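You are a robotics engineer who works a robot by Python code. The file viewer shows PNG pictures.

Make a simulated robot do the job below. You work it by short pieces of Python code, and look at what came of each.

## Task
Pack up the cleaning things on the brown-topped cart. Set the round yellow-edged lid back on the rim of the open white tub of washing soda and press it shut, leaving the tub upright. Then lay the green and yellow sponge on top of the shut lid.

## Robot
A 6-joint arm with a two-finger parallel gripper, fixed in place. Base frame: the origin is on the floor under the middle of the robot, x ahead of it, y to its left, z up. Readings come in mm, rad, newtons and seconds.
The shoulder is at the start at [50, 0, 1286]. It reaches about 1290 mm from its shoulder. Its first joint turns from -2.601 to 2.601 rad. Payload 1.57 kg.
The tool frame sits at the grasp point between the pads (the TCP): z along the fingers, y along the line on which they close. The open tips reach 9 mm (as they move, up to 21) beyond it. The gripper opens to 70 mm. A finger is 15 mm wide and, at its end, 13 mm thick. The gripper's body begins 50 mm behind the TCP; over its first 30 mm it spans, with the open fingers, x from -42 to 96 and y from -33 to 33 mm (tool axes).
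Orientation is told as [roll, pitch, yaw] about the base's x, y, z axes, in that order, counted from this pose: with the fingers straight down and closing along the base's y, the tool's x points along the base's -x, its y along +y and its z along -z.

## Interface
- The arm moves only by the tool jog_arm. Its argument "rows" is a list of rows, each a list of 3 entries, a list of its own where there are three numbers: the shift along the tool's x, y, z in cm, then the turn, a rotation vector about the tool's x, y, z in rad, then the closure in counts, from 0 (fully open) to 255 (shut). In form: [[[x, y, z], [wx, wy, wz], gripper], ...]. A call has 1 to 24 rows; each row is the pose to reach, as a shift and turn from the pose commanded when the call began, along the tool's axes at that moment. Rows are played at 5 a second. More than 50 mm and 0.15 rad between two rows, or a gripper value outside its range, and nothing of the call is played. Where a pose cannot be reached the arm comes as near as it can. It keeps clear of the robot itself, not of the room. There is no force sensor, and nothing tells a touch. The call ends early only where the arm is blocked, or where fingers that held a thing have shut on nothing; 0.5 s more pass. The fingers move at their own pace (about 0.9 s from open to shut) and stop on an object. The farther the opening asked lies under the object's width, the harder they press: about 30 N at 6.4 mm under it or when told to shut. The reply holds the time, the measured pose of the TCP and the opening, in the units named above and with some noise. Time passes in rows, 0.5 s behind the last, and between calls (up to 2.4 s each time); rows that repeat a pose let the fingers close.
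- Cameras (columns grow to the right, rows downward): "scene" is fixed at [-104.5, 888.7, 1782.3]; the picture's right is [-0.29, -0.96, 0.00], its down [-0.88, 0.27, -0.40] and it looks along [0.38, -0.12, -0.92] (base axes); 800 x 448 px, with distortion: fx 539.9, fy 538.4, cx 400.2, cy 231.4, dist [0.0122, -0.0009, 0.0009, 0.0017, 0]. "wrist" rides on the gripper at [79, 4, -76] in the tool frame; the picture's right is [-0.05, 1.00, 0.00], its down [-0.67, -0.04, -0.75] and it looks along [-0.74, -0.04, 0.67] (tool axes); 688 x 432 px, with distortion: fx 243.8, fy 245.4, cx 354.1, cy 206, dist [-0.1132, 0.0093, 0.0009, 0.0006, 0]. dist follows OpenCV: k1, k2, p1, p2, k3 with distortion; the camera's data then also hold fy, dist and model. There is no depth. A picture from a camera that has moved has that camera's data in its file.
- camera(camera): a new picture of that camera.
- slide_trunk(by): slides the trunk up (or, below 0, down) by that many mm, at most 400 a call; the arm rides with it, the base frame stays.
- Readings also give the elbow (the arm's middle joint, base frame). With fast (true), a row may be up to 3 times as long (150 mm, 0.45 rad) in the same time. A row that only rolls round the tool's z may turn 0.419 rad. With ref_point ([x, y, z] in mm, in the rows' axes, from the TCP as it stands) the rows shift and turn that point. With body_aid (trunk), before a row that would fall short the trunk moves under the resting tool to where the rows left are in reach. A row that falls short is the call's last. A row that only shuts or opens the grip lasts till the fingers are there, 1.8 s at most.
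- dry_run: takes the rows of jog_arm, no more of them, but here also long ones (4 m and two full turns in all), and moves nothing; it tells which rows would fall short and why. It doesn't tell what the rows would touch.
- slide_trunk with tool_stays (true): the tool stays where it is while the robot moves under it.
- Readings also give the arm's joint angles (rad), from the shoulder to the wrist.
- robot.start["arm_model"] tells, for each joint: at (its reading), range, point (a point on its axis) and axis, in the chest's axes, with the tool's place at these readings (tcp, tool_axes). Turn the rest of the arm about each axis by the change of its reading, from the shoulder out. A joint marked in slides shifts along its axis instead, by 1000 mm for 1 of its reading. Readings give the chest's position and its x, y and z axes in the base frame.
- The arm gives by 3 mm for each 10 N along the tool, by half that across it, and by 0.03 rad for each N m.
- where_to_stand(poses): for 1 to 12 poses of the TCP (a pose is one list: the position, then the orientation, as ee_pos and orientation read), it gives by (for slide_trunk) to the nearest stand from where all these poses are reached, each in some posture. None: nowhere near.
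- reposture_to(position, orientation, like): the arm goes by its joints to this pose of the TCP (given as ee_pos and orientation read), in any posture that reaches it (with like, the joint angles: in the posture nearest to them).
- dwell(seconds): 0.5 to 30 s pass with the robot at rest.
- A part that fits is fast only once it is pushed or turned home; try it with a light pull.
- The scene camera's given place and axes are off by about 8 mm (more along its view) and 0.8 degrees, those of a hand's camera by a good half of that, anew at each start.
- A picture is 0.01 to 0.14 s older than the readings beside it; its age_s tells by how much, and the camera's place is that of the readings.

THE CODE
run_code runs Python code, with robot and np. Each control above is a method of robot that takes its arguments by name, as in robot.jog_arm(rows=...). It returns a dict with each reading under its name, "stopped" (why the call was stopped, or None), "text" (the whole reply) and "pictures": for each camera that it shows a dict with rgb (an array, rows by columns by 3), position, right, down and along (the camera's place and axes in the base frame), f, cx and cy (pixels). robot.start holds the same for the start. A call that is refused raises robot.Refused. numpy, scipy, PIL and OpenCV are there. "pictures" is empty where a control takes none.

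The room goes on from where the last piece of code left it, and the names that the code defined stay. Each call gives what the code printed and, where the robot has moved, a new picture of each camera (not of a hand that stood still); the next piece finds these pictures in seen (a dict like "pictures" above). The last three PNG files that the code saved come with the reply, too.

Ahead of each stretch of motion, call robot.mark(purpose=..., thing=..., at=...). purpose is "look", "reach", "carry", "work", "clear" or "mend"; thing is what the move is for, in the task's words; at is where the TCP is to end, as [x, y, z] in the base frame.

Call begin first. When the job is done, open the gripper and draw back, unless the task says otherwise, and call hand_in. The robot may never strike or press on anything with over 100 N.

Request:
begin()

```text
The code runs in /workdir/runs/start0.
time: 0.0
ee_pos: [427.1, 522.0, 1099.0]
orientation: [0.0, 0.0, 0.0]
opening: 69.7
joint angles: [-0.946, 0.0, 0.082, 0.082, 0.0, -1.569, 0.946]
elbow: [370.0, 442.0, 1282.8]
trunk travel left (down, up): [-781.0, 189.0]
chest position: [0.8, 0.2, 1287.1]
chest axes: [[1.0, -0.0002, 0.0], [0.0002, 1.0, -0.0001], [0.0, 0.0001, 1.0]]
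at 0 s; pictures: scene, wrist
```

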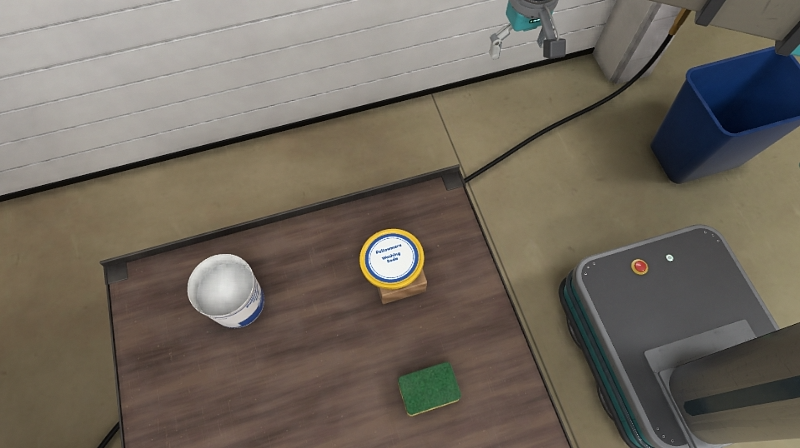

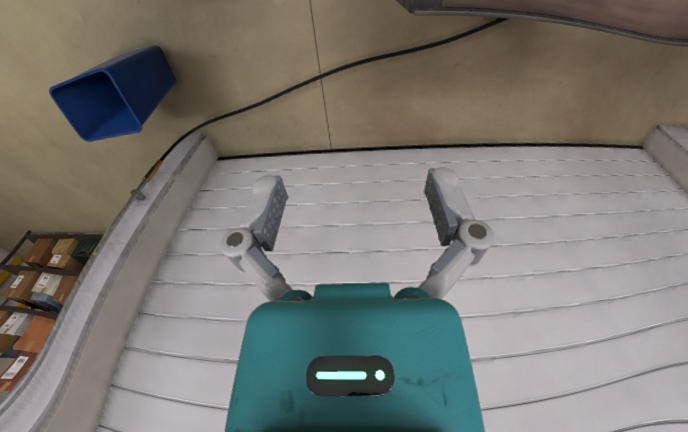

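```python
import cv2, json
from PIL import Image
s=robot.start
for k,v in s.items():
    if k!='pictures': print(k,v)
for k,p in s['pictures'].items():
    print(k,{a:b for a,b in p.items() if a!='rgb'})
im=s['pictures']['scene']['rgb']
def crop(im,x0,y0,x1,y1,sc,name):
    c=cv2.resize(im[y0:y1,x0:x1],None,fx=sc,fy=sc,interpolation=cv2.INTER_CUBIC)
    Image.fromarray(c).save(name)
crop(im,170,235,290,345,8,'a.png')
crop(im,340,210,460,320,8,'b.png')
crop(im,370,335,490,440,8,'c.png')
```

```text
stopped None
text time: 0.0
ee_pos: [427.1, 522.0, 1099.0]
orientation: [0.0, 0.0, 0.0]
opening: 69.7
joint angles: [-0.946, 0.0, 0.082, 0.082, 0.0, -1.569, 0.946]
elbow: [370.0, 442.0, 1282.8]
trunk travel left (down, up): [-781.0, 189.0]
chest position: [0.8, 0.2, 1287.1]
chest axes: [[1.0, -0.0002, 0.0], [0.0002, 1.0, -0.0001], [0.0, 0.0001, 1.0]]
time 0.0
ee_pos [427.1, 522.0, 1099.0]
orientation [0.0, 0.0, 0.0]
opening 69.7
joint angles [-0.946, 0.0, 0.082, 0.082, 0.0, -1.569, 0.946]
elbow [370.0, 442.0, 1282.8]
trunk travel left (down, up) [-781.0, 189.0]
chest position [0.8, 0.2, 1287.1]
chest axes [[1.0, -0.0002, 0.0], [0.0002, 1.0, -0.0001], [0.0, 0.0001, 1.0]]
arm_model {'at': [-0.94614, 0.0, 0.08221, 0.08221, -0.00017, -1.56957, 0.94649], 'range': [[-2.56563, 2.56563], [0.0, 0.0], [0.0, 0.31416], [0.0, 0.31416], [-2.86234, 2.86234], [-2.00713, 2.00713], [-3.00197, 3.00197]], 'point': [[50.0, -0.1, -109.8], [50.0, -0.1, 0.2], [308.6, 358.6, 0.2], [368.3, 441.5, 0.2], [368.3, 441.5, 0.2], [426.8, 522.6, 0.2], [426.9, 522.6, -64.8]], 'axis': [[0.0, 0.0001, -1.0], [0.0, 0.0, 0.0], [0.5848, 0.8112, 0.0001], [0.5848, 0.8112, 0.0001], [0.5848, 0.8112, 0.0001], [0.8112, -0.5848, 0.0001], [0.0008, 0.0009, -1.0]], 'slides': [False, False, True, True, False, False, False], 'tcp':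 [427.0, 522.7, -185.9], 'tool_axes': [[-1.0, 0.0004, -0.0008], [0.0004, 1.0, 0.0009], [0.0008, 0.0009, -1.0]]}
scene {'position': array([-104.5,  888.7, 1782.3]), 'right': array([-0.2926, -0.9562,  0.    ]), 'down': array([-0.8774,  0.2685, -0.3976]), 'along': array([ 0.3802, -0.1163, -0.9175]), 'f': 539.9, 'cx': 400.2, 'cy': 231.4, 'fy': 538.4, 'dist': array([ 0.0122, -0.0009,  0.0009,  0.0017,  0.    ]), 'model': 'radial', 'age_s': 0.043}
wrist {'position': array([ 348.6,  528.2, 1176.1]), 'right': array([ 5.220e-02,  9.986e-01, -6.000e-04]), 'down': array([ 0.6658, -0.0344,  0.7453]), 'along': array([ 0.7444, -0.0393, -0.6667]), 'f': 243.8, 'cx': 354.1, 'cy': 206.0, 'fy': 245.4, 'dist': array([-0.1132,  0.0093,  0.0009,  0.0006,  0.    ]), 'model': 'radial', 'age_s': 0.047}
at 0 s; pictures: a.png, b.png, c.png
```

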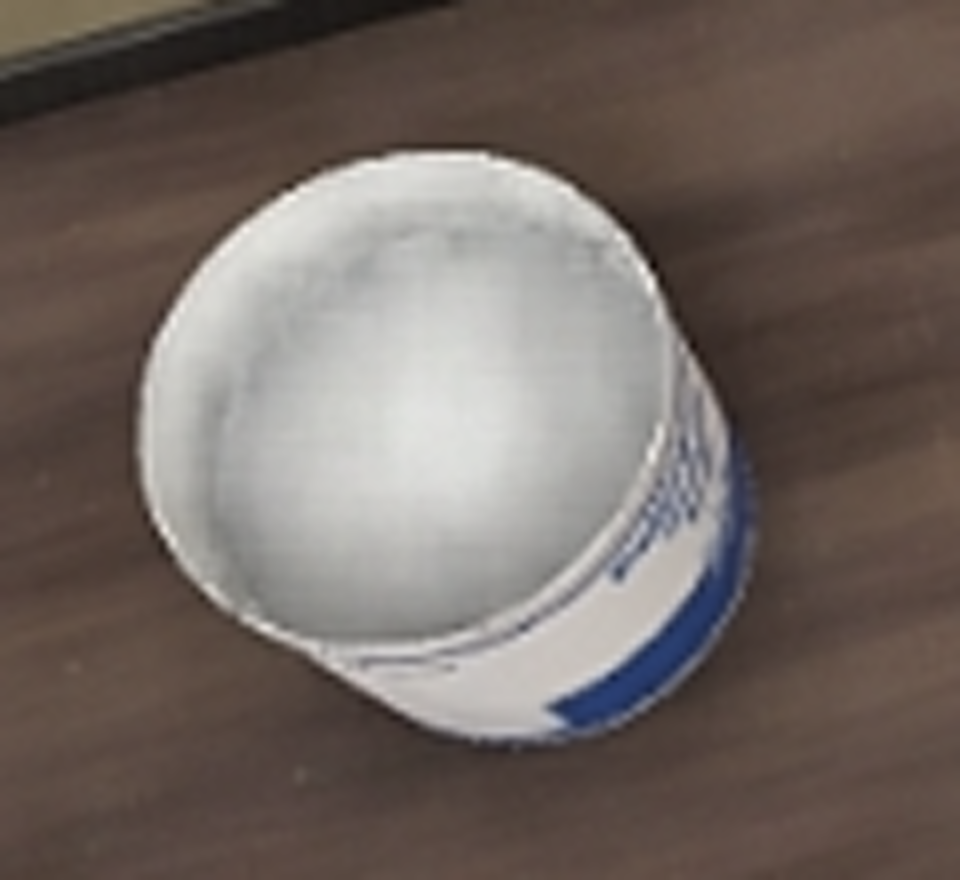

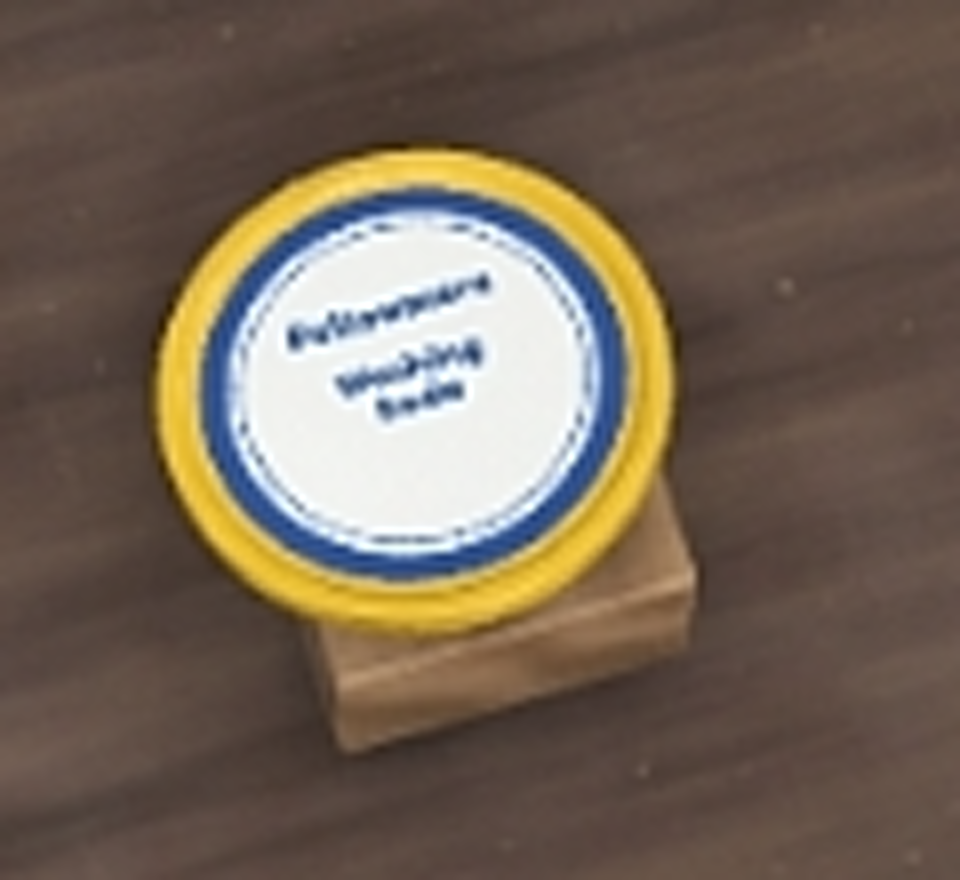

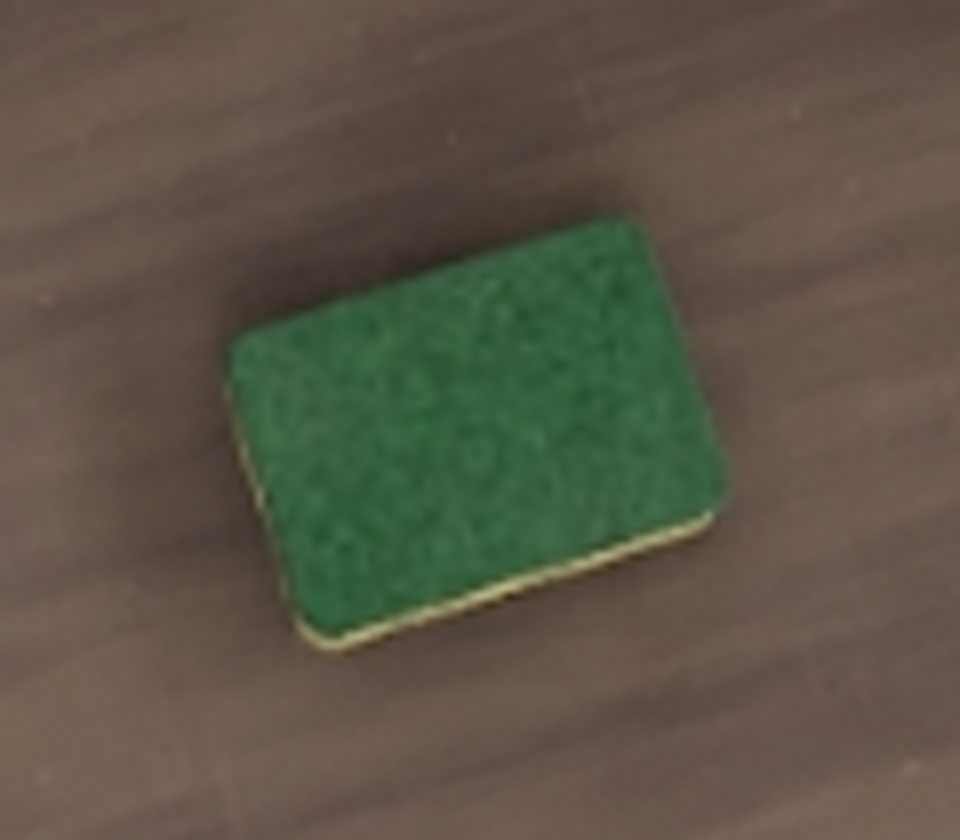

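```python
def K(p): return np.array([[p['f'],0,p['cx']],[0,p.get('fy',p['f']),p['cy']],[0,0,1.]])
def Rc(p):
    R=np.array([p['right'],p['down'],p['along']]).T
    u,_,vt=np.linalg.svd(R); return u@vt
def ray(p,uv):
    uv=np.array(uv,float).reshape(-1,1,2)
    n=cv2.undistortPointsIter(uv,K(p),np.array(p['dist'],float),None,None,(3,100,1e-9)).reshape(-1,2)
    d=np.c_[n,np.ones(len(n))]@Rc(p).T
    return d/np.linalg.norm(d,axis=1)[:,None]
def onz(p,uv,z):
    d=ray(p,uv);o=np.array(p['position']);return o+d*((z-o[2])/d[:,2])[:,None]
def proj(p,X):
    X=np.array(X,float).reshape(-1,3);c=(X-p['position'])@Rc(p)
    return cv2.projectPoints(c,np.zeros(3),np.zeros(3),K(p),np.array(p['dist'],float))[0].reshape(-1,2)
def tri(obs):
    A=np.zeros((3,3));b=np.zeros(3)
    for p,uv in obs:
        d=ray(p,uv)[0];M=np.eye(3)-np.outer(d,d);A+=M;b+=M@p['position']
    X=np.linalg.solve(A,b)
    return X,[ (proj(p,X)[0]-uv).round(1) for p,uv in obs]
S0=s['pictures']['scene'];W0=s['pictures']['wrist']
def avg(cam,n=6):
    ps=[robot.camera(camera=cam)['pictures'][cam] for i in range(n)]
    p=dict(ps[-1]);p['rgb']=np.mean([q['rgb'] for q in ps],axis=0).round().astype(np.uint8)
    for k in ['position','right','down','along']: p[k]=np.mean([q[k] for q in ps],axis=0)
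    return p
S0=avg('scene');W0=avg('wrist')
crop(S0['rgb'],420,140,500,220,10,'a.png')
crop(W0['rgb'],380,0,500,60,8,'b.png')
crop(S0['rgb'],470,0,590,80,8,'c.png')
print(proj(S0,s['ee_pos']))
```

```text
[[521.44770196  50.01311157]]
at 0 s; pictures: a.png, b.png, c.png
```

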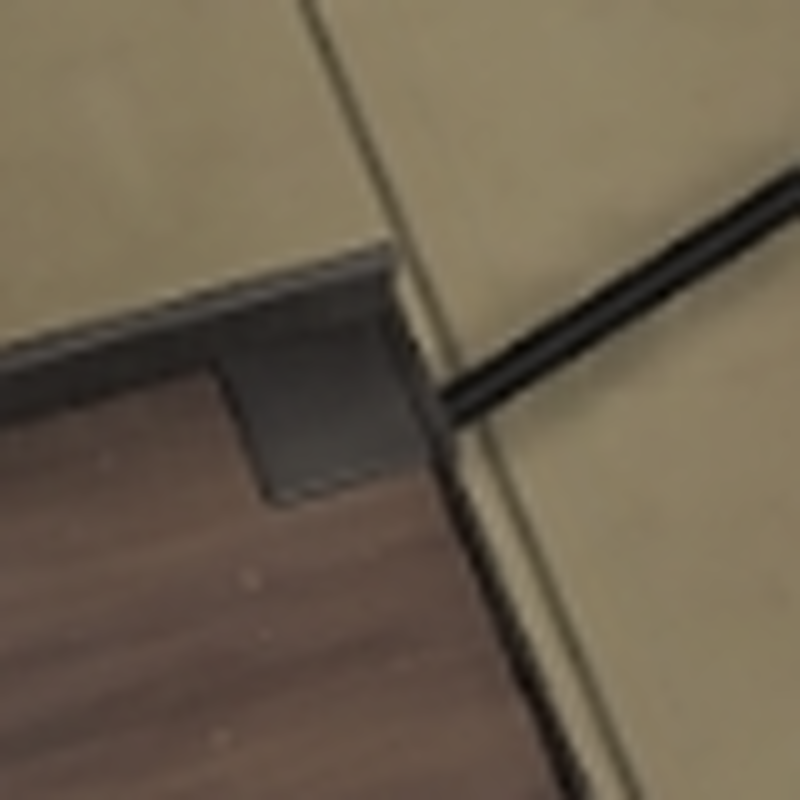

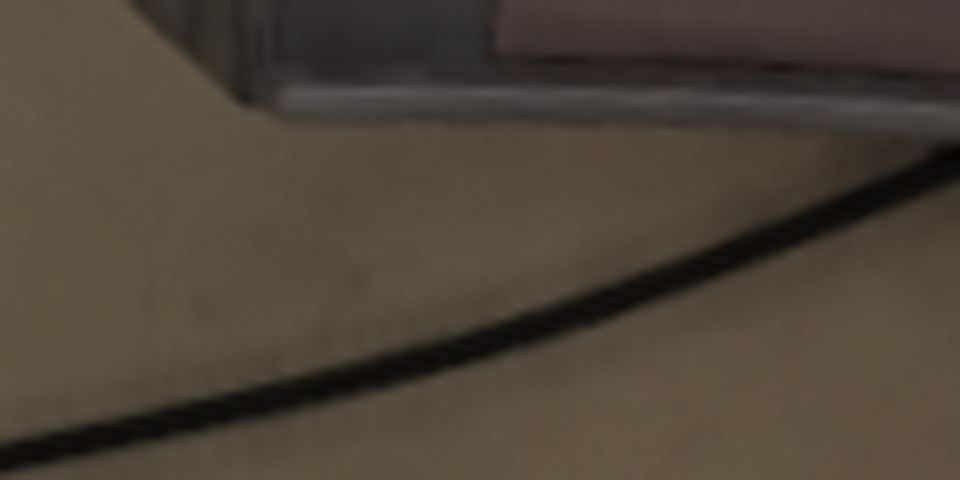

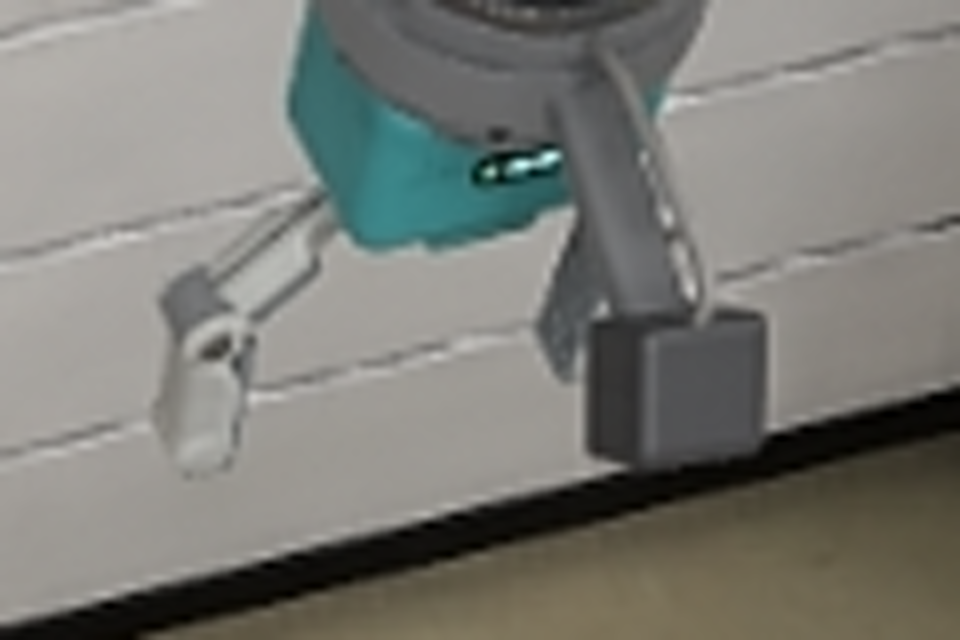

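```python
print(proj(S0,W0['position']))
print(tri([(S0,(458.6,164.2)),(W0,(414.5,13))]))
print(tri([(S0,(440.5,176.3)),(W0,(441.5,6.3))]))
for z in [700,750,800,850,900]:
    print(z)
    L=onz(S0,[(359,258),(424.5,257),(393,228),(391,289)],z);print(' lid',L.round(),np.linalg.norm(L[0]-L[1]))
    print(' tub',onz(S0,[(220.5,284.5)],z).round(),' sponge',onz(S0,[(398,378),(449,360),(462,398),(410,416)],z).round())
    print(' cart',onz(S0,[(104,263),(458,171),(575,447),(122,447)],z).round())
```

```text
[[549.42191698  54.01528129]]
(array([403.21747025, 603.49520126, 812.76490567]), [array([1.7, 1.3]), array([2.1, 3.1])])
(array([398.15029751, 643.12866442, 790.72330925]), [array([1.7, 1.4]), array([1.8, 3.1])])
700
 lid [[310. 854. 700.]
 [272. 719. 700.]
 [356. 764. 700.]
 [224. 808. 700.]] 140.16107750003275
 tub [[ 338. 1147.  700.]]  sponge [[ 46. 847. 700.]
 [ 50. 741. 700.]
 [-25. 740. 700.]
 [-28. 846. 700.]]
 cart [[ 459. 1376.  700.]
 [ 450.  580.  700.]
 [-168.  570.  700.]
 [  78. 1374.  700.]]
750
 lid [[291. 856. 750.]
 [254. 727. 750.]
 [335. 770. 750.]
 [209. 812. 750.]] 133.68592839627067
 tub [[ 318. 1135.  750.]]  sponge [[ 39. 849. 750.]
 [ 43. 747. 750.]
 [-29. 747. 750.]
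 [-31. 848. 750.]]
 cart [[ 433. 1353.  750.]
 [ 424.  595.  750.]
 [-165.  585.  750.]
 [  69. 1351.  750.]]
800
 lid [[272. 857. 800.]
 [237. 735. 800.]
 [314. 776. 800.]
 [194. 816. 800.]] 127.21077929250858
 tub [[ 297. 1123.  800.]]  sponge [[ 32. 851. 800.]
 [ 36. 754. 800.]
 [-33. 754. 800.]
 [-35. 850. 800.]]
 cart [[ 407. 1331.  800.]
 [ 399.  609.  800.]
 [-162.  599.  800.]
 [  61. 1329.  800.]]
850
 lid [[253. 859. 850.]
 [219. 743. 850.]
 [293. 781. 850.]
 [178. 819. 850.]] 120.73563018874673
 tub [[ 277. 1111.  850.]]  sponge [[ 25. 853. 850.]
 [ 29. 761. 850.]
 [-36. 761. 850.]
 [-38. 852. 850.]]
 cart [[ 381. 1308.  850.]
 [ 373.  623.  850.]
 [-159.  614.  850.]
 [  52. 1306.  850.]]
900
 lid [[234. 860. 900.]
 [202. 751. 900.]
 [271. 787. 900.]
 [163. 823. 900.]] 114.26048108498463
 tub [[ 256. 1099.  900.]]  sponge [[ 18. 855. 900.]
 [ 22. 768. 900.]
 [-40. 768. 900.]
 [-42. 854. 900.]]
 cart [[ 355. 1286.  900.]
 [ 348.  637.  900.]
 [-156.  629.  900.]
 [  44. 1284.  900.]]
at 0 s; pictures: none, as the robot has not moved
```

```python
from scipy.optimize import least_squares
from scipy.ndimage import map_coordinates
from scipy.spatial.transform import Rotation as Rot, Slerp
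S0=avg('scene',12)
def crop(im,x0,y0,x1,y1,sc,name,gam=1.0):
    c=cv2.resize(im[y0:y1,x0:x1],None,fx=sc,fy=sc,interpolation=cv2.INTER_CUBIC)
    if gam!=1: c=(255*(c/255.)**gam).astype(np.uint8)
    Image.fromarray(c).save(name);return c
def un(pts,x0,y0,sc): return (np.array(pts,float)+.5)/sc-.5+[x0,y0]
def circ(P):
    P=np.array(P)[:,:2];A=np.c_[2*P,np.ones(len(P))];c=np.linalg.lstsq(A,(P**2).sum(1),rcond=None)[0]
    r=np.sqrt(c[2]+c[0]**2+c[1]**2);return c[:2],r,np.std(np.linalg.norm(P-c[:2],axis=1))
rim=un([(138,440),(160,335),(240,225),(340,165),(440,148),(540,170),(620,230),(668,320),(672,410),(630,505),(540,595),(440,642),(340,652),(240,618),(165,535)],170,235,8)
bot=un([(757,500),(745,580),(700,655),(630,715),(560,743),(490,745)],170,235,8)
for z in [860,880,900,920]: print(z,circ(onz(S0,rim,z)))
print('bot',circ(onz(S0,bot,790)))
bb=onz(S0,un([(345,752),(688,645)],340,210,8),790);print(bb)
for z in [820,830,840,850]: print(onz(S0,un([(340,685),(697,575),(315,622),(662,478)],340,210,8),z).round())
crop(S0['rgb'],352,220,436,310,12,'a.png');
crop(S0['rgb'],90,140,600,448,2,'b.png',0.8);
```

```text
860 (array([ 274.02889265, 1108.98171941]), np.float64(58.8736796834703), np.float64(0.420108092562053))
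880 (array([ 265.82052459, 1104.20492836]), np.float64(57.59700875895991), np.float64(0.41099808296512613))
900 (array([ 257.61215654, 1099.42813731]), np.float64(56.32033783447563), np.float64(0.4018880733681997))
920 (array([ 249.40378849, 1094.65134625]), np.float64(55.04366690995584), np.float64(0.3927780637713056))
bot (array([ 259.75714306, 1101.63298078]), np.float64(51.827559806644594), np.float64(0.23467411946631353))
[[173.6868875  838.29018555 790.        ]
 [175.07168603 752.49598912 790.        ]]
[[181. 836. 820.]
 [182. 749. 820.]
 [197. 838. 820.]
 [207. 750. 820.]]
[[178. 837. 830.]
 [179. 751. 830.]
 [194. 838. 830.]
 [204. 751. 830.]]
[[175. 838. 840.]
 [176. 752. 840.]
 [191. 839. 840.]
 [201. 753. 840.]]
[[172. 838. 850.]
 [173. 754. 850.]
 [188. 839. 850.]
 [198. 754. 850.]]
at 0 s; pictures: a.png, b.png
```

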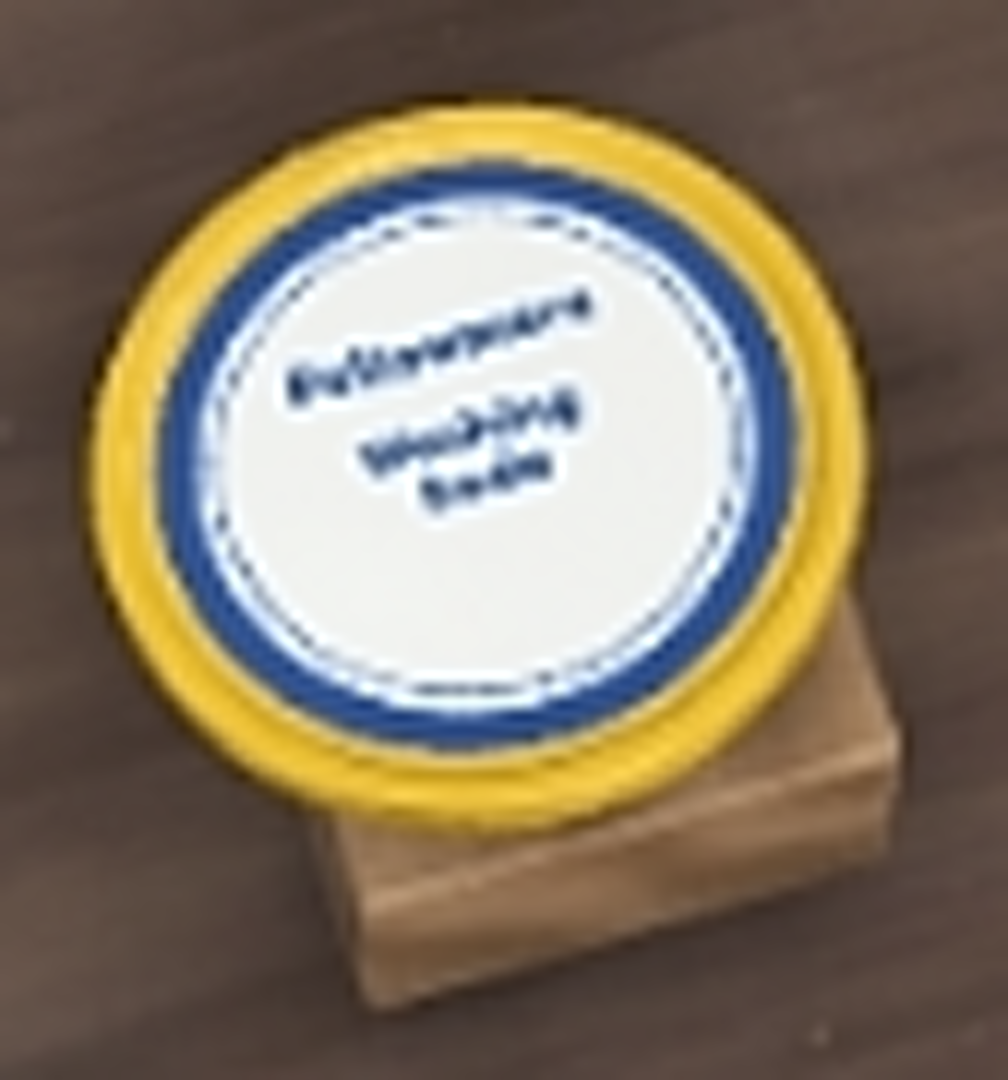

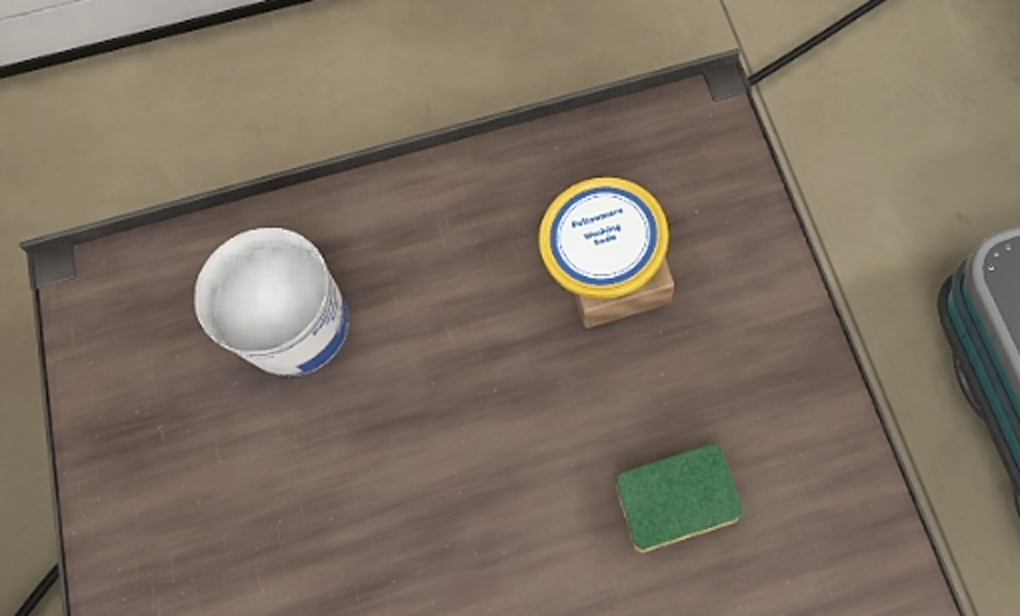

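```python
R0=np.diag([-1.,1,-1])
def Rof(o): return Rot.from_euler('xyz',o).as_matrix()@R0
def oof(R): return Rot.from_matrix(R@R0.T).as_euler('xyz')
cmd={'p':np.array(s['ee_pos'],float),'R':Rof(s['orientation']),'g':0}
def mkrows(path):
    rows=[]
    for p,R,g in path:
        rows.append([(cmd['R'].T@(np.array(p)-cmd['p'])/10).tolist(),Rot.from_matrix(cmd['R'].T@R).as_rotvec().tolist(),int(round(g))])
    return rows
Rt=Rof(s['orientation']);Cw=Rt.T@(W0['position']-s['ee_pos']);Rw=Rt.T@Rc(W0);print(Cw,Rw)
def wcam(p,R):
    q=dict(W0);q['position']=p+R@Cw;M=R@Rw;q['right'],q['down'],q['along']=M.T;return q
lidtop=un([(88,470),(110,340),(190,215),(320,128),(480,98),(640,130),(770,220),(850,345)],352,220,12)
lidbot=un([(872,470),(840,595),(760,715),(640,800),(500,832),(350,812),(220,740),(125,620)],352,220,12)
blue=un([(157,470),(190,325),(310,200),(480,160),(650,200),(770,320),(798,440),(760,585),(640,705),(470,750),(310,710),(195,600)],352,220,12)
for z in [843,850,855,860]:print(z,circ(onz(S0,lidtop,z)),circ(onz(S0,lidbot,z)),circ(onz(S0,blue,z)))
d=np.radians
for p,o in [((236,690,850),(90,0,0)),((280,640,960),(55,0,15)),((260,650,930),(70,0,5)),((330,610,1000),(45,0,30))]:
    R=Rof(d(o));p=np.array(p,float)
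    print(p,o,proj(wcam(p,R),[(236,801,850),(176,801,850),(259,1100,895),(0,802,820)]).round().tolist())
    print(robot.dry_run(rows=mkrows([(p,R,0)]))['text'])
```

```text
[ 78.5   6.2 -77.1] [[-5.22119020e-02 -6.65788946e-01 -7.44311089e-01]
 [ 9.98635860e-01 -3.43772333e-02 -3.93017063e-02]
 [ 5.79285667e-04 -7.45347761e-01  6.66675617e-01]]
843 (array([239.2053779 , 800.77734605]), np.float64(60.46414782845132), np.float64(0.17009338904433396)) (array([238.38990603, 800.7421686 ]), np.float64(60.29854642182666), np.float64(0.29475007372581663)) (array([240.22984392, 800.5318553 ]), np.float64(49.44729736803821), np.float64(0.4464597672218363))
850 (array([236.64396233, 801.43257715]), np.float64(60.013547344279445), np.float64(0.16882579219206434)) (array([235.83456765, 801.39766187]), np.float64(59.84918005861767), np.float64(0.29255349061494845)) (array([237.66079367, 801.18891589]), np.float64(49.07879839904532), np.float64(0.44313258914183246))
855 (array([234.81437978, 801.90059937]), np.float64(59.691689855580634), np.float64(0.1679203658690457)) (array([234.00932595, 801.86587134]), np.float64(59.52820408488786), np.float64(0.29098450267862147)) (array([235.82575777, 801.65824488]), np.float64(48.81558484976014), np.float64(0.44075603337040187))
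860 (array([232.98479723, 802.36862159]), np.float64(59.36983236686932), np.float64(0.16701493954600755)) (array([232.18408425, 802.33408081]), np.float64(59.20722811117443), np.float64(0.2894155147422596)) (array([233.99072187, 802.12757388]), np.float64(48.552371300476274), np.float64(0.43837947759895673))
[236. 690. 850.] (90, 0, 0) [[352.0, 92.0], [346.0, 2.0], [380.0, 35.0], [-3295478.0, -18329228.0]]
would fall short: row 1 (row 1: the arm can't take that pose from this posture; short by 355.0 mm and 1.571 rad; no clear posture reaches the last pose from here; with body_aid the robot looks for a place from which the rows are in reach)
[280. 640. 960.] (55, 0, 15) [[358.0, 57.0], [364.0, -10.0], [461.0, 77.0], [360.0, -342.0]]
would fall short: row 1 (row 1: the arm can't take that pose from this posture; short by 233.0 mm and 0.995 rad; no clear posture reaches the last pose from here; with body_aid the robot looks for a place from which the rows are in reach)
[260. 650. 930.] (70, 0, 5) [[327.0, 57.0], [321.0, -19.0], [419.0, 40.0], [-639.0, -5225.0]]
would fall short: row 1 (row 1: the arm can't take that pose from this posture; short by 269.0 mm and 1.204 rad; no clear posture reaches the last pose from here; with body_aid the robot looks for a place from which the rows are in reach)
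[ 330.  610. 1000.] (45, 0, 30) [[388.0, 55.0], [406.0, 5.0], [474.0, 118.0], [432.0, -126.0]]
would fall short: row 1 (row 1: the arm can't take that pose from this posture; short by 163.0 mm and 0.925 rad; no clear posture reaches the last pose from here; with body_aid the robot looks for a place from which the rows are in reach)
at 0 s; pictures: scene, wrist
```

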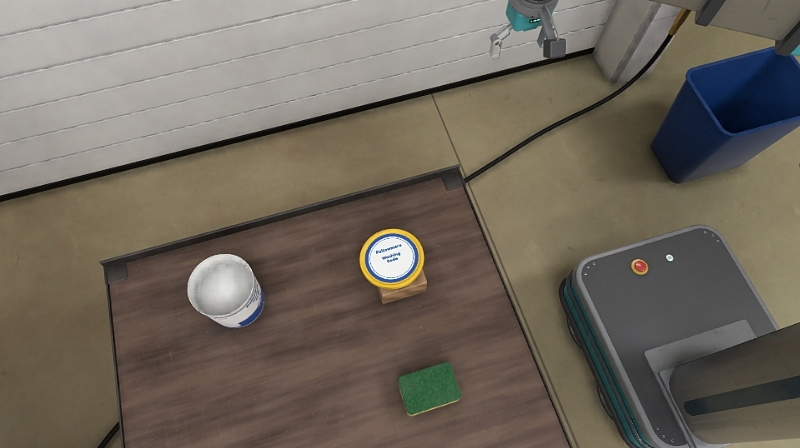

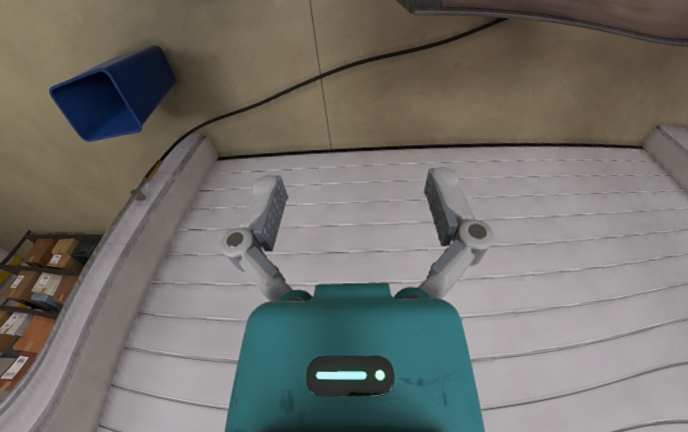

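```python
for dz in [5,10,20,30,40,50,60,80,100,-10,-30,-50,-80]:
    print(dz,robot.dry_run(rows=[[[0,0,dz/10],[0,0,0],0]])['text'])
for p,o in [((236,690,850),(90,0,0)),((280,640,960),(55,0,15)),((0,800,810),(0,0,90)),((259,1100,900),(0,0,90))]:
    print(robot.where_to_stand(poses=[list(p)+list(d(o))])['text'])
import inspect
print([a for a in dir(robot) if not a.startswith('_')])
```

```text
5 would fall short: row 1 (row 1: the arm can't take that pose from this posture; short by 5.0 mm and 0.0 rad; no clear posture reaches the last pose from here; with body_aid the robot looks for a place from which the rows are in reach)
10 would fall short: row 1 (row 1: the arm can't take that pose from this posture; short by 10.0 mm and 0.0 rad; no clear posture reaches the last pose from here; with body_aid the robot looks for a place from which the rows are in reach)
20 would fall short: row 1 (row 1: the arm can't take that pose from this posture; short by 20.0 mm and 0.0 rad; no clear posture reaches the last pose from here; with body_aid the robot looks for a place from which the rows are in reach)
30 would fall short: row 1 (row 1: the arm can't take that pose from this posture; short by 30.0 mm and 0.0 rad; no clear posture reaches the last pose from here; with body_aid the robot looks for a place from which the rows are in reach)
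40 would fall short: row 1 (row 1: the arm can't take that pose from this posture; short by 39.0 mm and 0.0 rad; no clear posture reaches the last pose from here; with body_aid the robot looks for a place from which the rows are in reach)
50 would fall short: row 1 (row 1: the arm can't take that pose from this posture; short by 49.0 mm and 0.0 rad; the last pose is in reach with the trunk moved by -50.0 mm; with body_aid the robot looks for a place from which the rows are in reach)
60 would fall short: row 1 (row 1: the arm can't take that pose from this posture; short by 60.0 mm and 0.0 rad; no clear posture reaches the last pose from here; with body_aid the robot looks for a place from which the rows are in reach)
80 would fall short: row 1 (row 1: the arm can't take that pose from this posture; short by 79.0 mm and 0.0 rad; no clear posture reaches the last pose from here; with body_aid the robot looks for a place from which the rows are in reach)
100 would fall short: row 1 (row 1: the arm can't take that pose from this posture; short by 99.0 mm and 0.0 rad; the last pose is in reach with the trunk moved by -100.0 mm; with body_aid the robot looks for a place from which the rows are in reach)
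-10 would fall short: row 1 (row 1: the arm can't take that pose from this posture; short by 10.0 mm and 0.0 rad; no clear posture reaches the last pose from here; with body_aid the robot looks for a place from which the rows are in reach)
-30 would fall short: row 1 (row 1: the arm can't take that pose from this posture; short by 30.0 mm and 0.0 rad; no clear posture reaches the last pose from here; with body_aid the robot looks for a place from which the rows are in reach)
-50 would fall short: row 1 (row 1: the arm can't take that pose from this posture; short by 51.0 mm and 0.0 rad; the last pose is in reach with the trunk moved by 50.0 mm; with body_aid the robot looks for a place from which the rows are in reach)
-80 would fall short: row 1 (row 1: the arm can't take that pose from this posture; short by 81.0 mm and 0.0 rad; no clear posture reaches the last pose from here; with body_aid the robot looks for a place from which the rows are in reach)
by: None
by: None
by: None
by: None
['Refused', 'start']
at 0 s; pictures: scene, wrist
```

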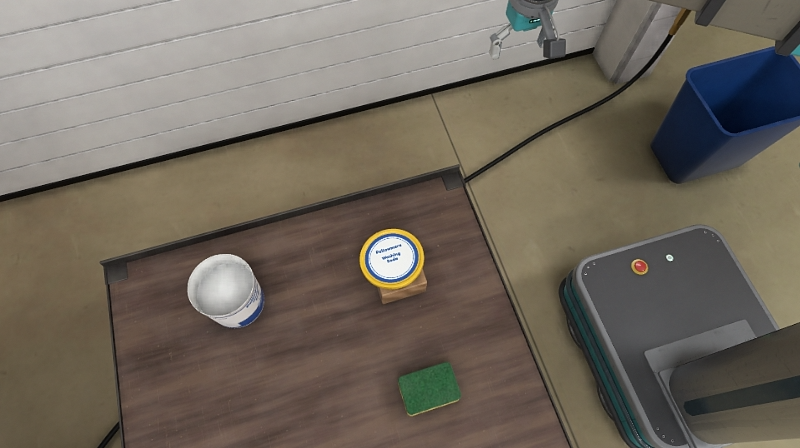

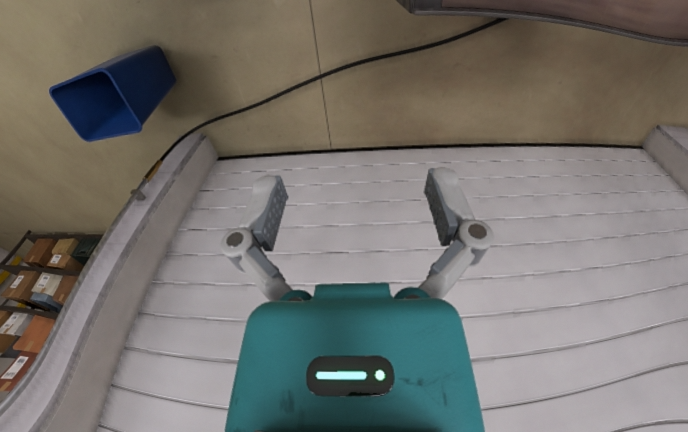

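```python
LW=186.1
def wrist(p,R): return np.array(p)-LW*R[:,2]
def ease(n): 
    t=np.arange(1,n+1)/n; return 0.5*t+0.5*(t*t*(3-2*t))
def wpath(w1,R1,g1,n,p0=None,Ra=None,g0=None):
    p0=cmd['p'] if p0 is None else p0;Ra=cmd['R'] if Ra is None else Ra;g0=cmd['g'] if g0 is None else g0
    w0=wrist(p0,Ra);w1=np.array([w1[0],w1[1],w0[2]])
    sl=Slerp([0,1],Rot.from_matrix([Ra,R1]));out=[]
    for t in ease(n):
        R=sl(min(t,1)).as_matrix();out.append((w0+(w1-w0)*t+LW*R[:,2],R,g0+(g1-g0)*t))
    return out
last={}
def show(r):
    global last;last=r
    print({k:r[k] for k in ['stopped','time','ee_pos','orientation','opening','joint angles','chest position']});print('cmd',cmd['p'].round(1),oof(cmd['R']).round(3))
def play(path,**kw):
    r=robot.jog_arm(rows=mkrows(path),**kw)
    cmd['p'],cmd['R'],cmd['g']=np.array(path[-1][0],float),path[-1][1],path[-1][2]
    show(r)
    if r['stopped']: print(r['text'])
    return r
def trunk(by):
    r=robot.slide_trunk(by=float(by));cmd['p']=cmd['p']+[0,0,by];show(r)
    if r['stopped']: print(r['text'])
    return r
R1=Rof(d([90,0,0]))
path=wpath((240,490),R1,140,15)
print(robot.dry_run(rows=mkrows(path))['text'])
print(path[-1][0])
```

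```text
every row is in reach
[ 240.   676.1 1285.1]
at 0 s; pictures: scene, wrist
```

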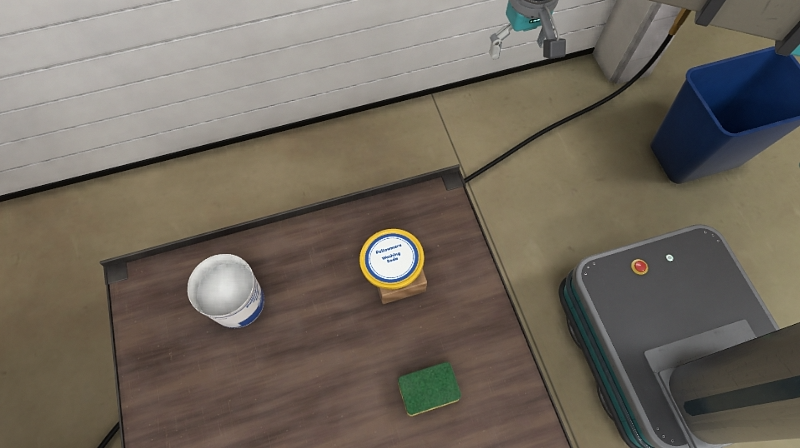

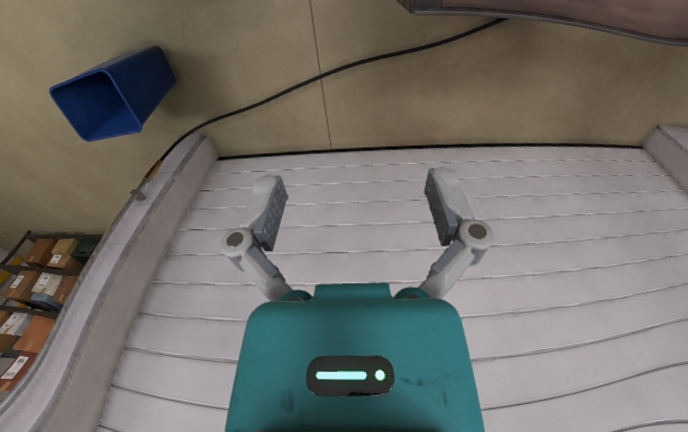

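```python
robot.mark(purpose="reach",thing="round yellow-edged lid",at=[236,735,850])
path=wpath((240,490),R1,140,15)
dz=np.zeros(15);dz[-2:]=[-2,-12]
path=[(p+[0,0,z],R,g) for (p,R,g),z in zip(path,dz)]
r=play(path);print(r['text'])
```

```text
{'stopped': None, 'time': 3.2, 'ee_pos': [245.2, 677.1, 1271.7], 'orientation': [1.499, 0.001, -0.007], 'opening': 32.2, 'joint angles': [-1.194, 0.0, 0.024, 0.024, 1.377, -0.377, 0.182], 'chest position': [0.5, 0.1, 1287.1]}
cmd [ 240.   676.1 1273.1] [1.571 0.    0.   ]
time: 3.2
ee_pos: [245.2, 677.1, 1271.7]
orientation: [1.499, 0.001, -0.007]
opening: 32.2
joint angles: [-1.194, 0.0, 0.024, 0.024, 1.377, -0.377, 0.182]
elbow: [206.9, 398.3, 1286.1]
out of reach, approached as far as the arm can: row 15 (row 15: the arm can't take that pose from this posture; short by 7.0 mm and 0.07 rad)
joints allow a turn about the tool's z of: [2.793, -3.142]
trunk travel left (down, up): [-781.0, 189.0]
chest position: [0.5, 0.1, 1287.1]
chest axes: [[1.0, -0.0002, 0.0002], [0.0002, 1.0, 0.0], [-0.0002, 0.0, 1.0]]
at 3 s; pictures: scene, wrist
```

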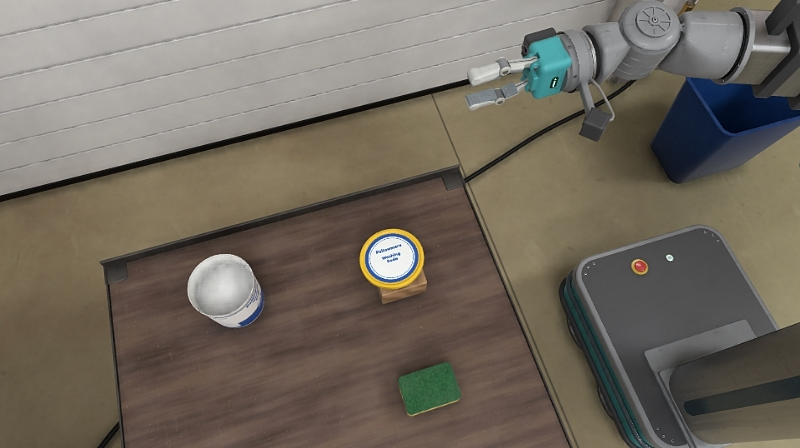

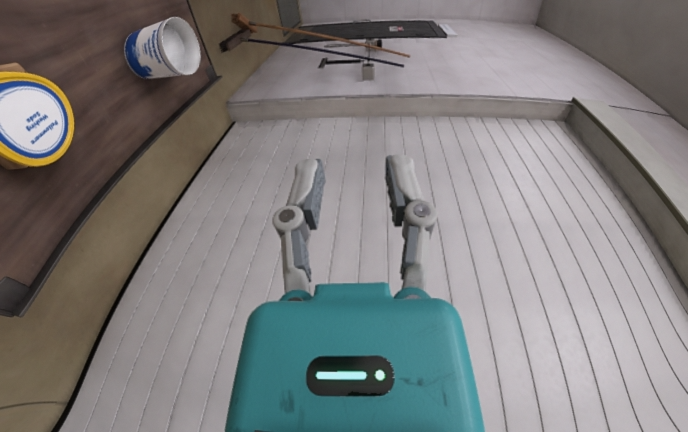

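```python
def snap(n=6):
    out={}
    rs=[]
    for cam in ['scene','wrist']:
        rr=[robot.camera(camera=cam) for i in range(n)];rs+=rr
        ps=[q['pictures'][cam] for q in rr]
        p=dict(ps[-1]);p['rgb']=np.mean([q['rgb'] for q in ps],axis=0).round().astype(np.uint8)
        for k in ['position','right','down','along']: p[k]=np.mean([q[k] for q in ps],axis=0)
        out[cam]=p
    out['last']=last
    if 'ee_pos' in rs[0]:
        out['p']=np.mean([q['ee_pos'] for q in rs],axis=0);out['R']=Rot.from_matrix([Rof(q['orientation']) for q in rs]).mean().as_matrix()
        print('mean pose',out['p'].round(2),oof(out['R']).round(4),np.std([q['ee_pos'] for q in rs],axis=0).round(2))
    else: print(rs[-1].keys(),rs[-1]['text'])
    return out
V={};V[1]=snap()
W1=V[1]['wrist']
R=Rof(last['orientation']);print(R.T@(W1['position']-last['ee_pos']),R.T@Rc(W1))
crop(W1['rgb'],0,50,120,180,8,'a.png');crop(W1['rgb'],110,0,230,100,8,'b.png');crop(V[1]['scene']['rgb'],455,20,625,150,6,'c.png');
print(tri([(S0,(392,258)),(W1,(30,120))]),tri([(S0,(220.5,284.5)),(W1,(180,46))]))
```

```text
dict_keys(['stopped', 'text', 'taken', 'pictures']) taken
[ 77.98004209   5.63094703 -76.74930274] [[-0.05100307 -0.66508085 -0.74502762]
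 [ 0.99869766 -0.03493129 -0.03718589]
 [-0.00129315 -0.74595393  0.66599629]]
(array([236.08546857, 799.89103591, 844.86639227]), [array([0.3, 0.4]), array([0.7, 0.3])]) (array([ 259.28747712, 1101.57174823,  889.40816503]), [array([0.3, 0.7]), array([0.5, 0.5])])
at 3 s; pictures: a.png, b.png, c.png
```

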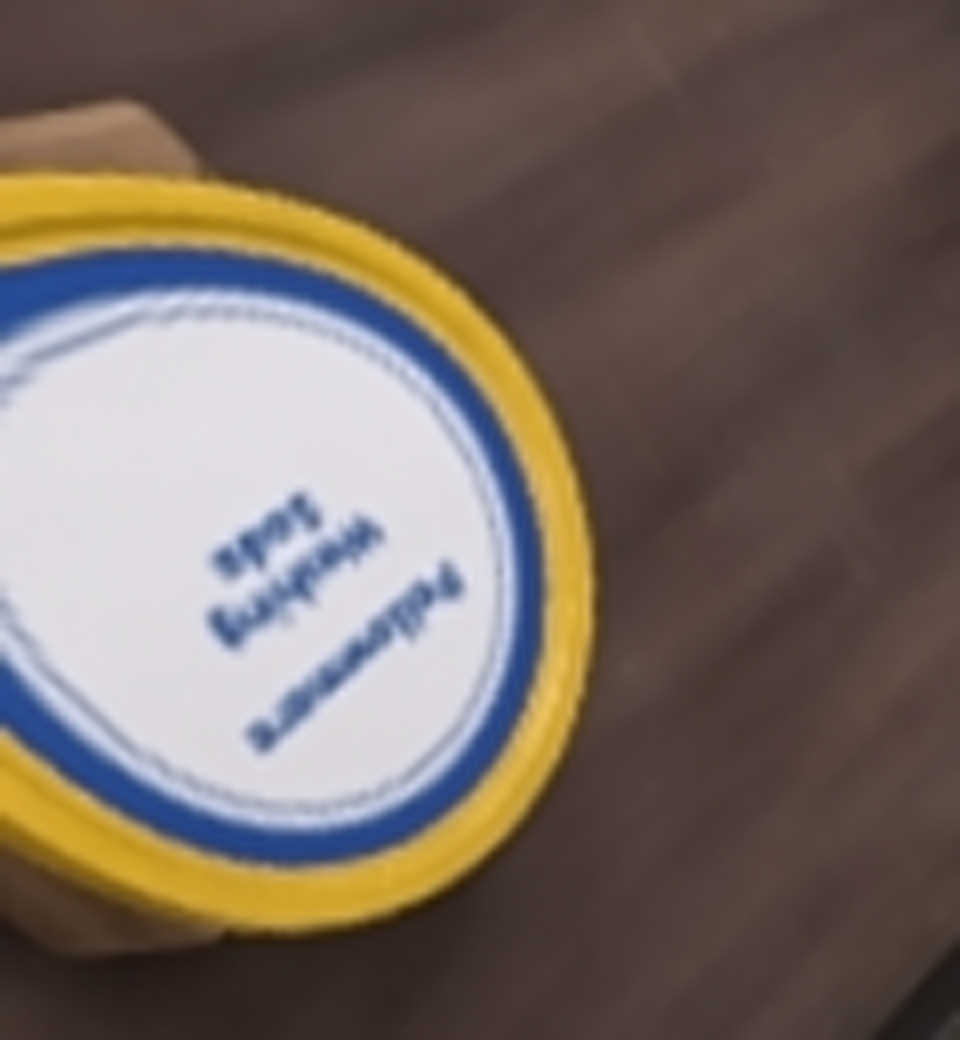

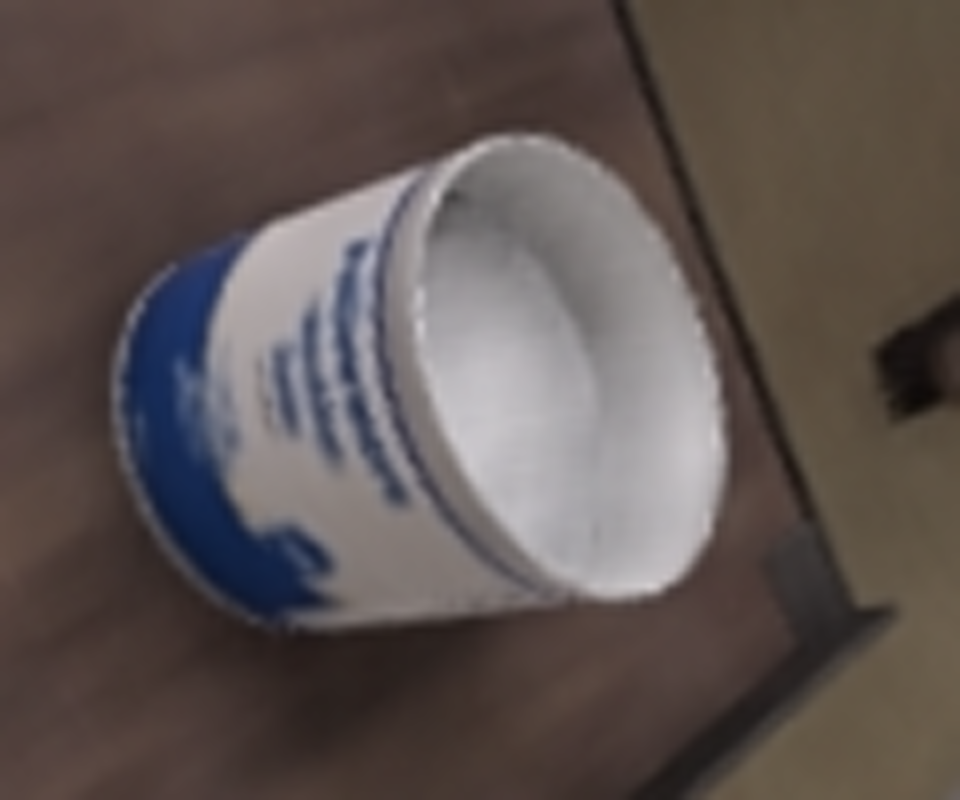

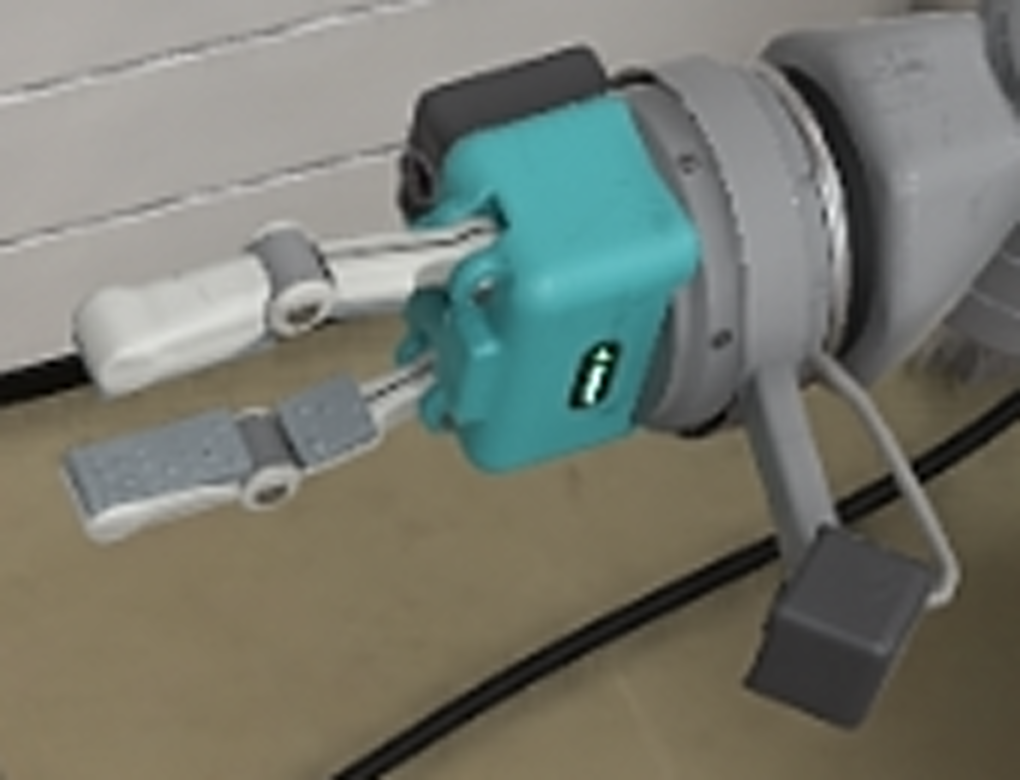

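```python
r=trunk(-330)
V[2]=snap();W2=V[2]['wrist']
crop(W2['rgb'],120,0,400,200,4,'a.png',0.8);
```

```text
{'stopped': None, 'time': 7.4, 'ee_pos': [245.4, 677.5, 943.6], 'orientation': [1.502, 0.0, -0.006], 'opening': 32.2, 'joint angles': [-1.192, 0.0, 0.024, 0.024, 1.386, -0.38, 0.171], 'chest position': [-0.3, -0.1, 956.2]}
cmd [240.  676.1 943.1] [1.571 0.    0.   ]
dict_keys(['stopped', 'text', 'taken', 'pictures']) taken
at 7 s; pictures: scene, wrist, a.png
```

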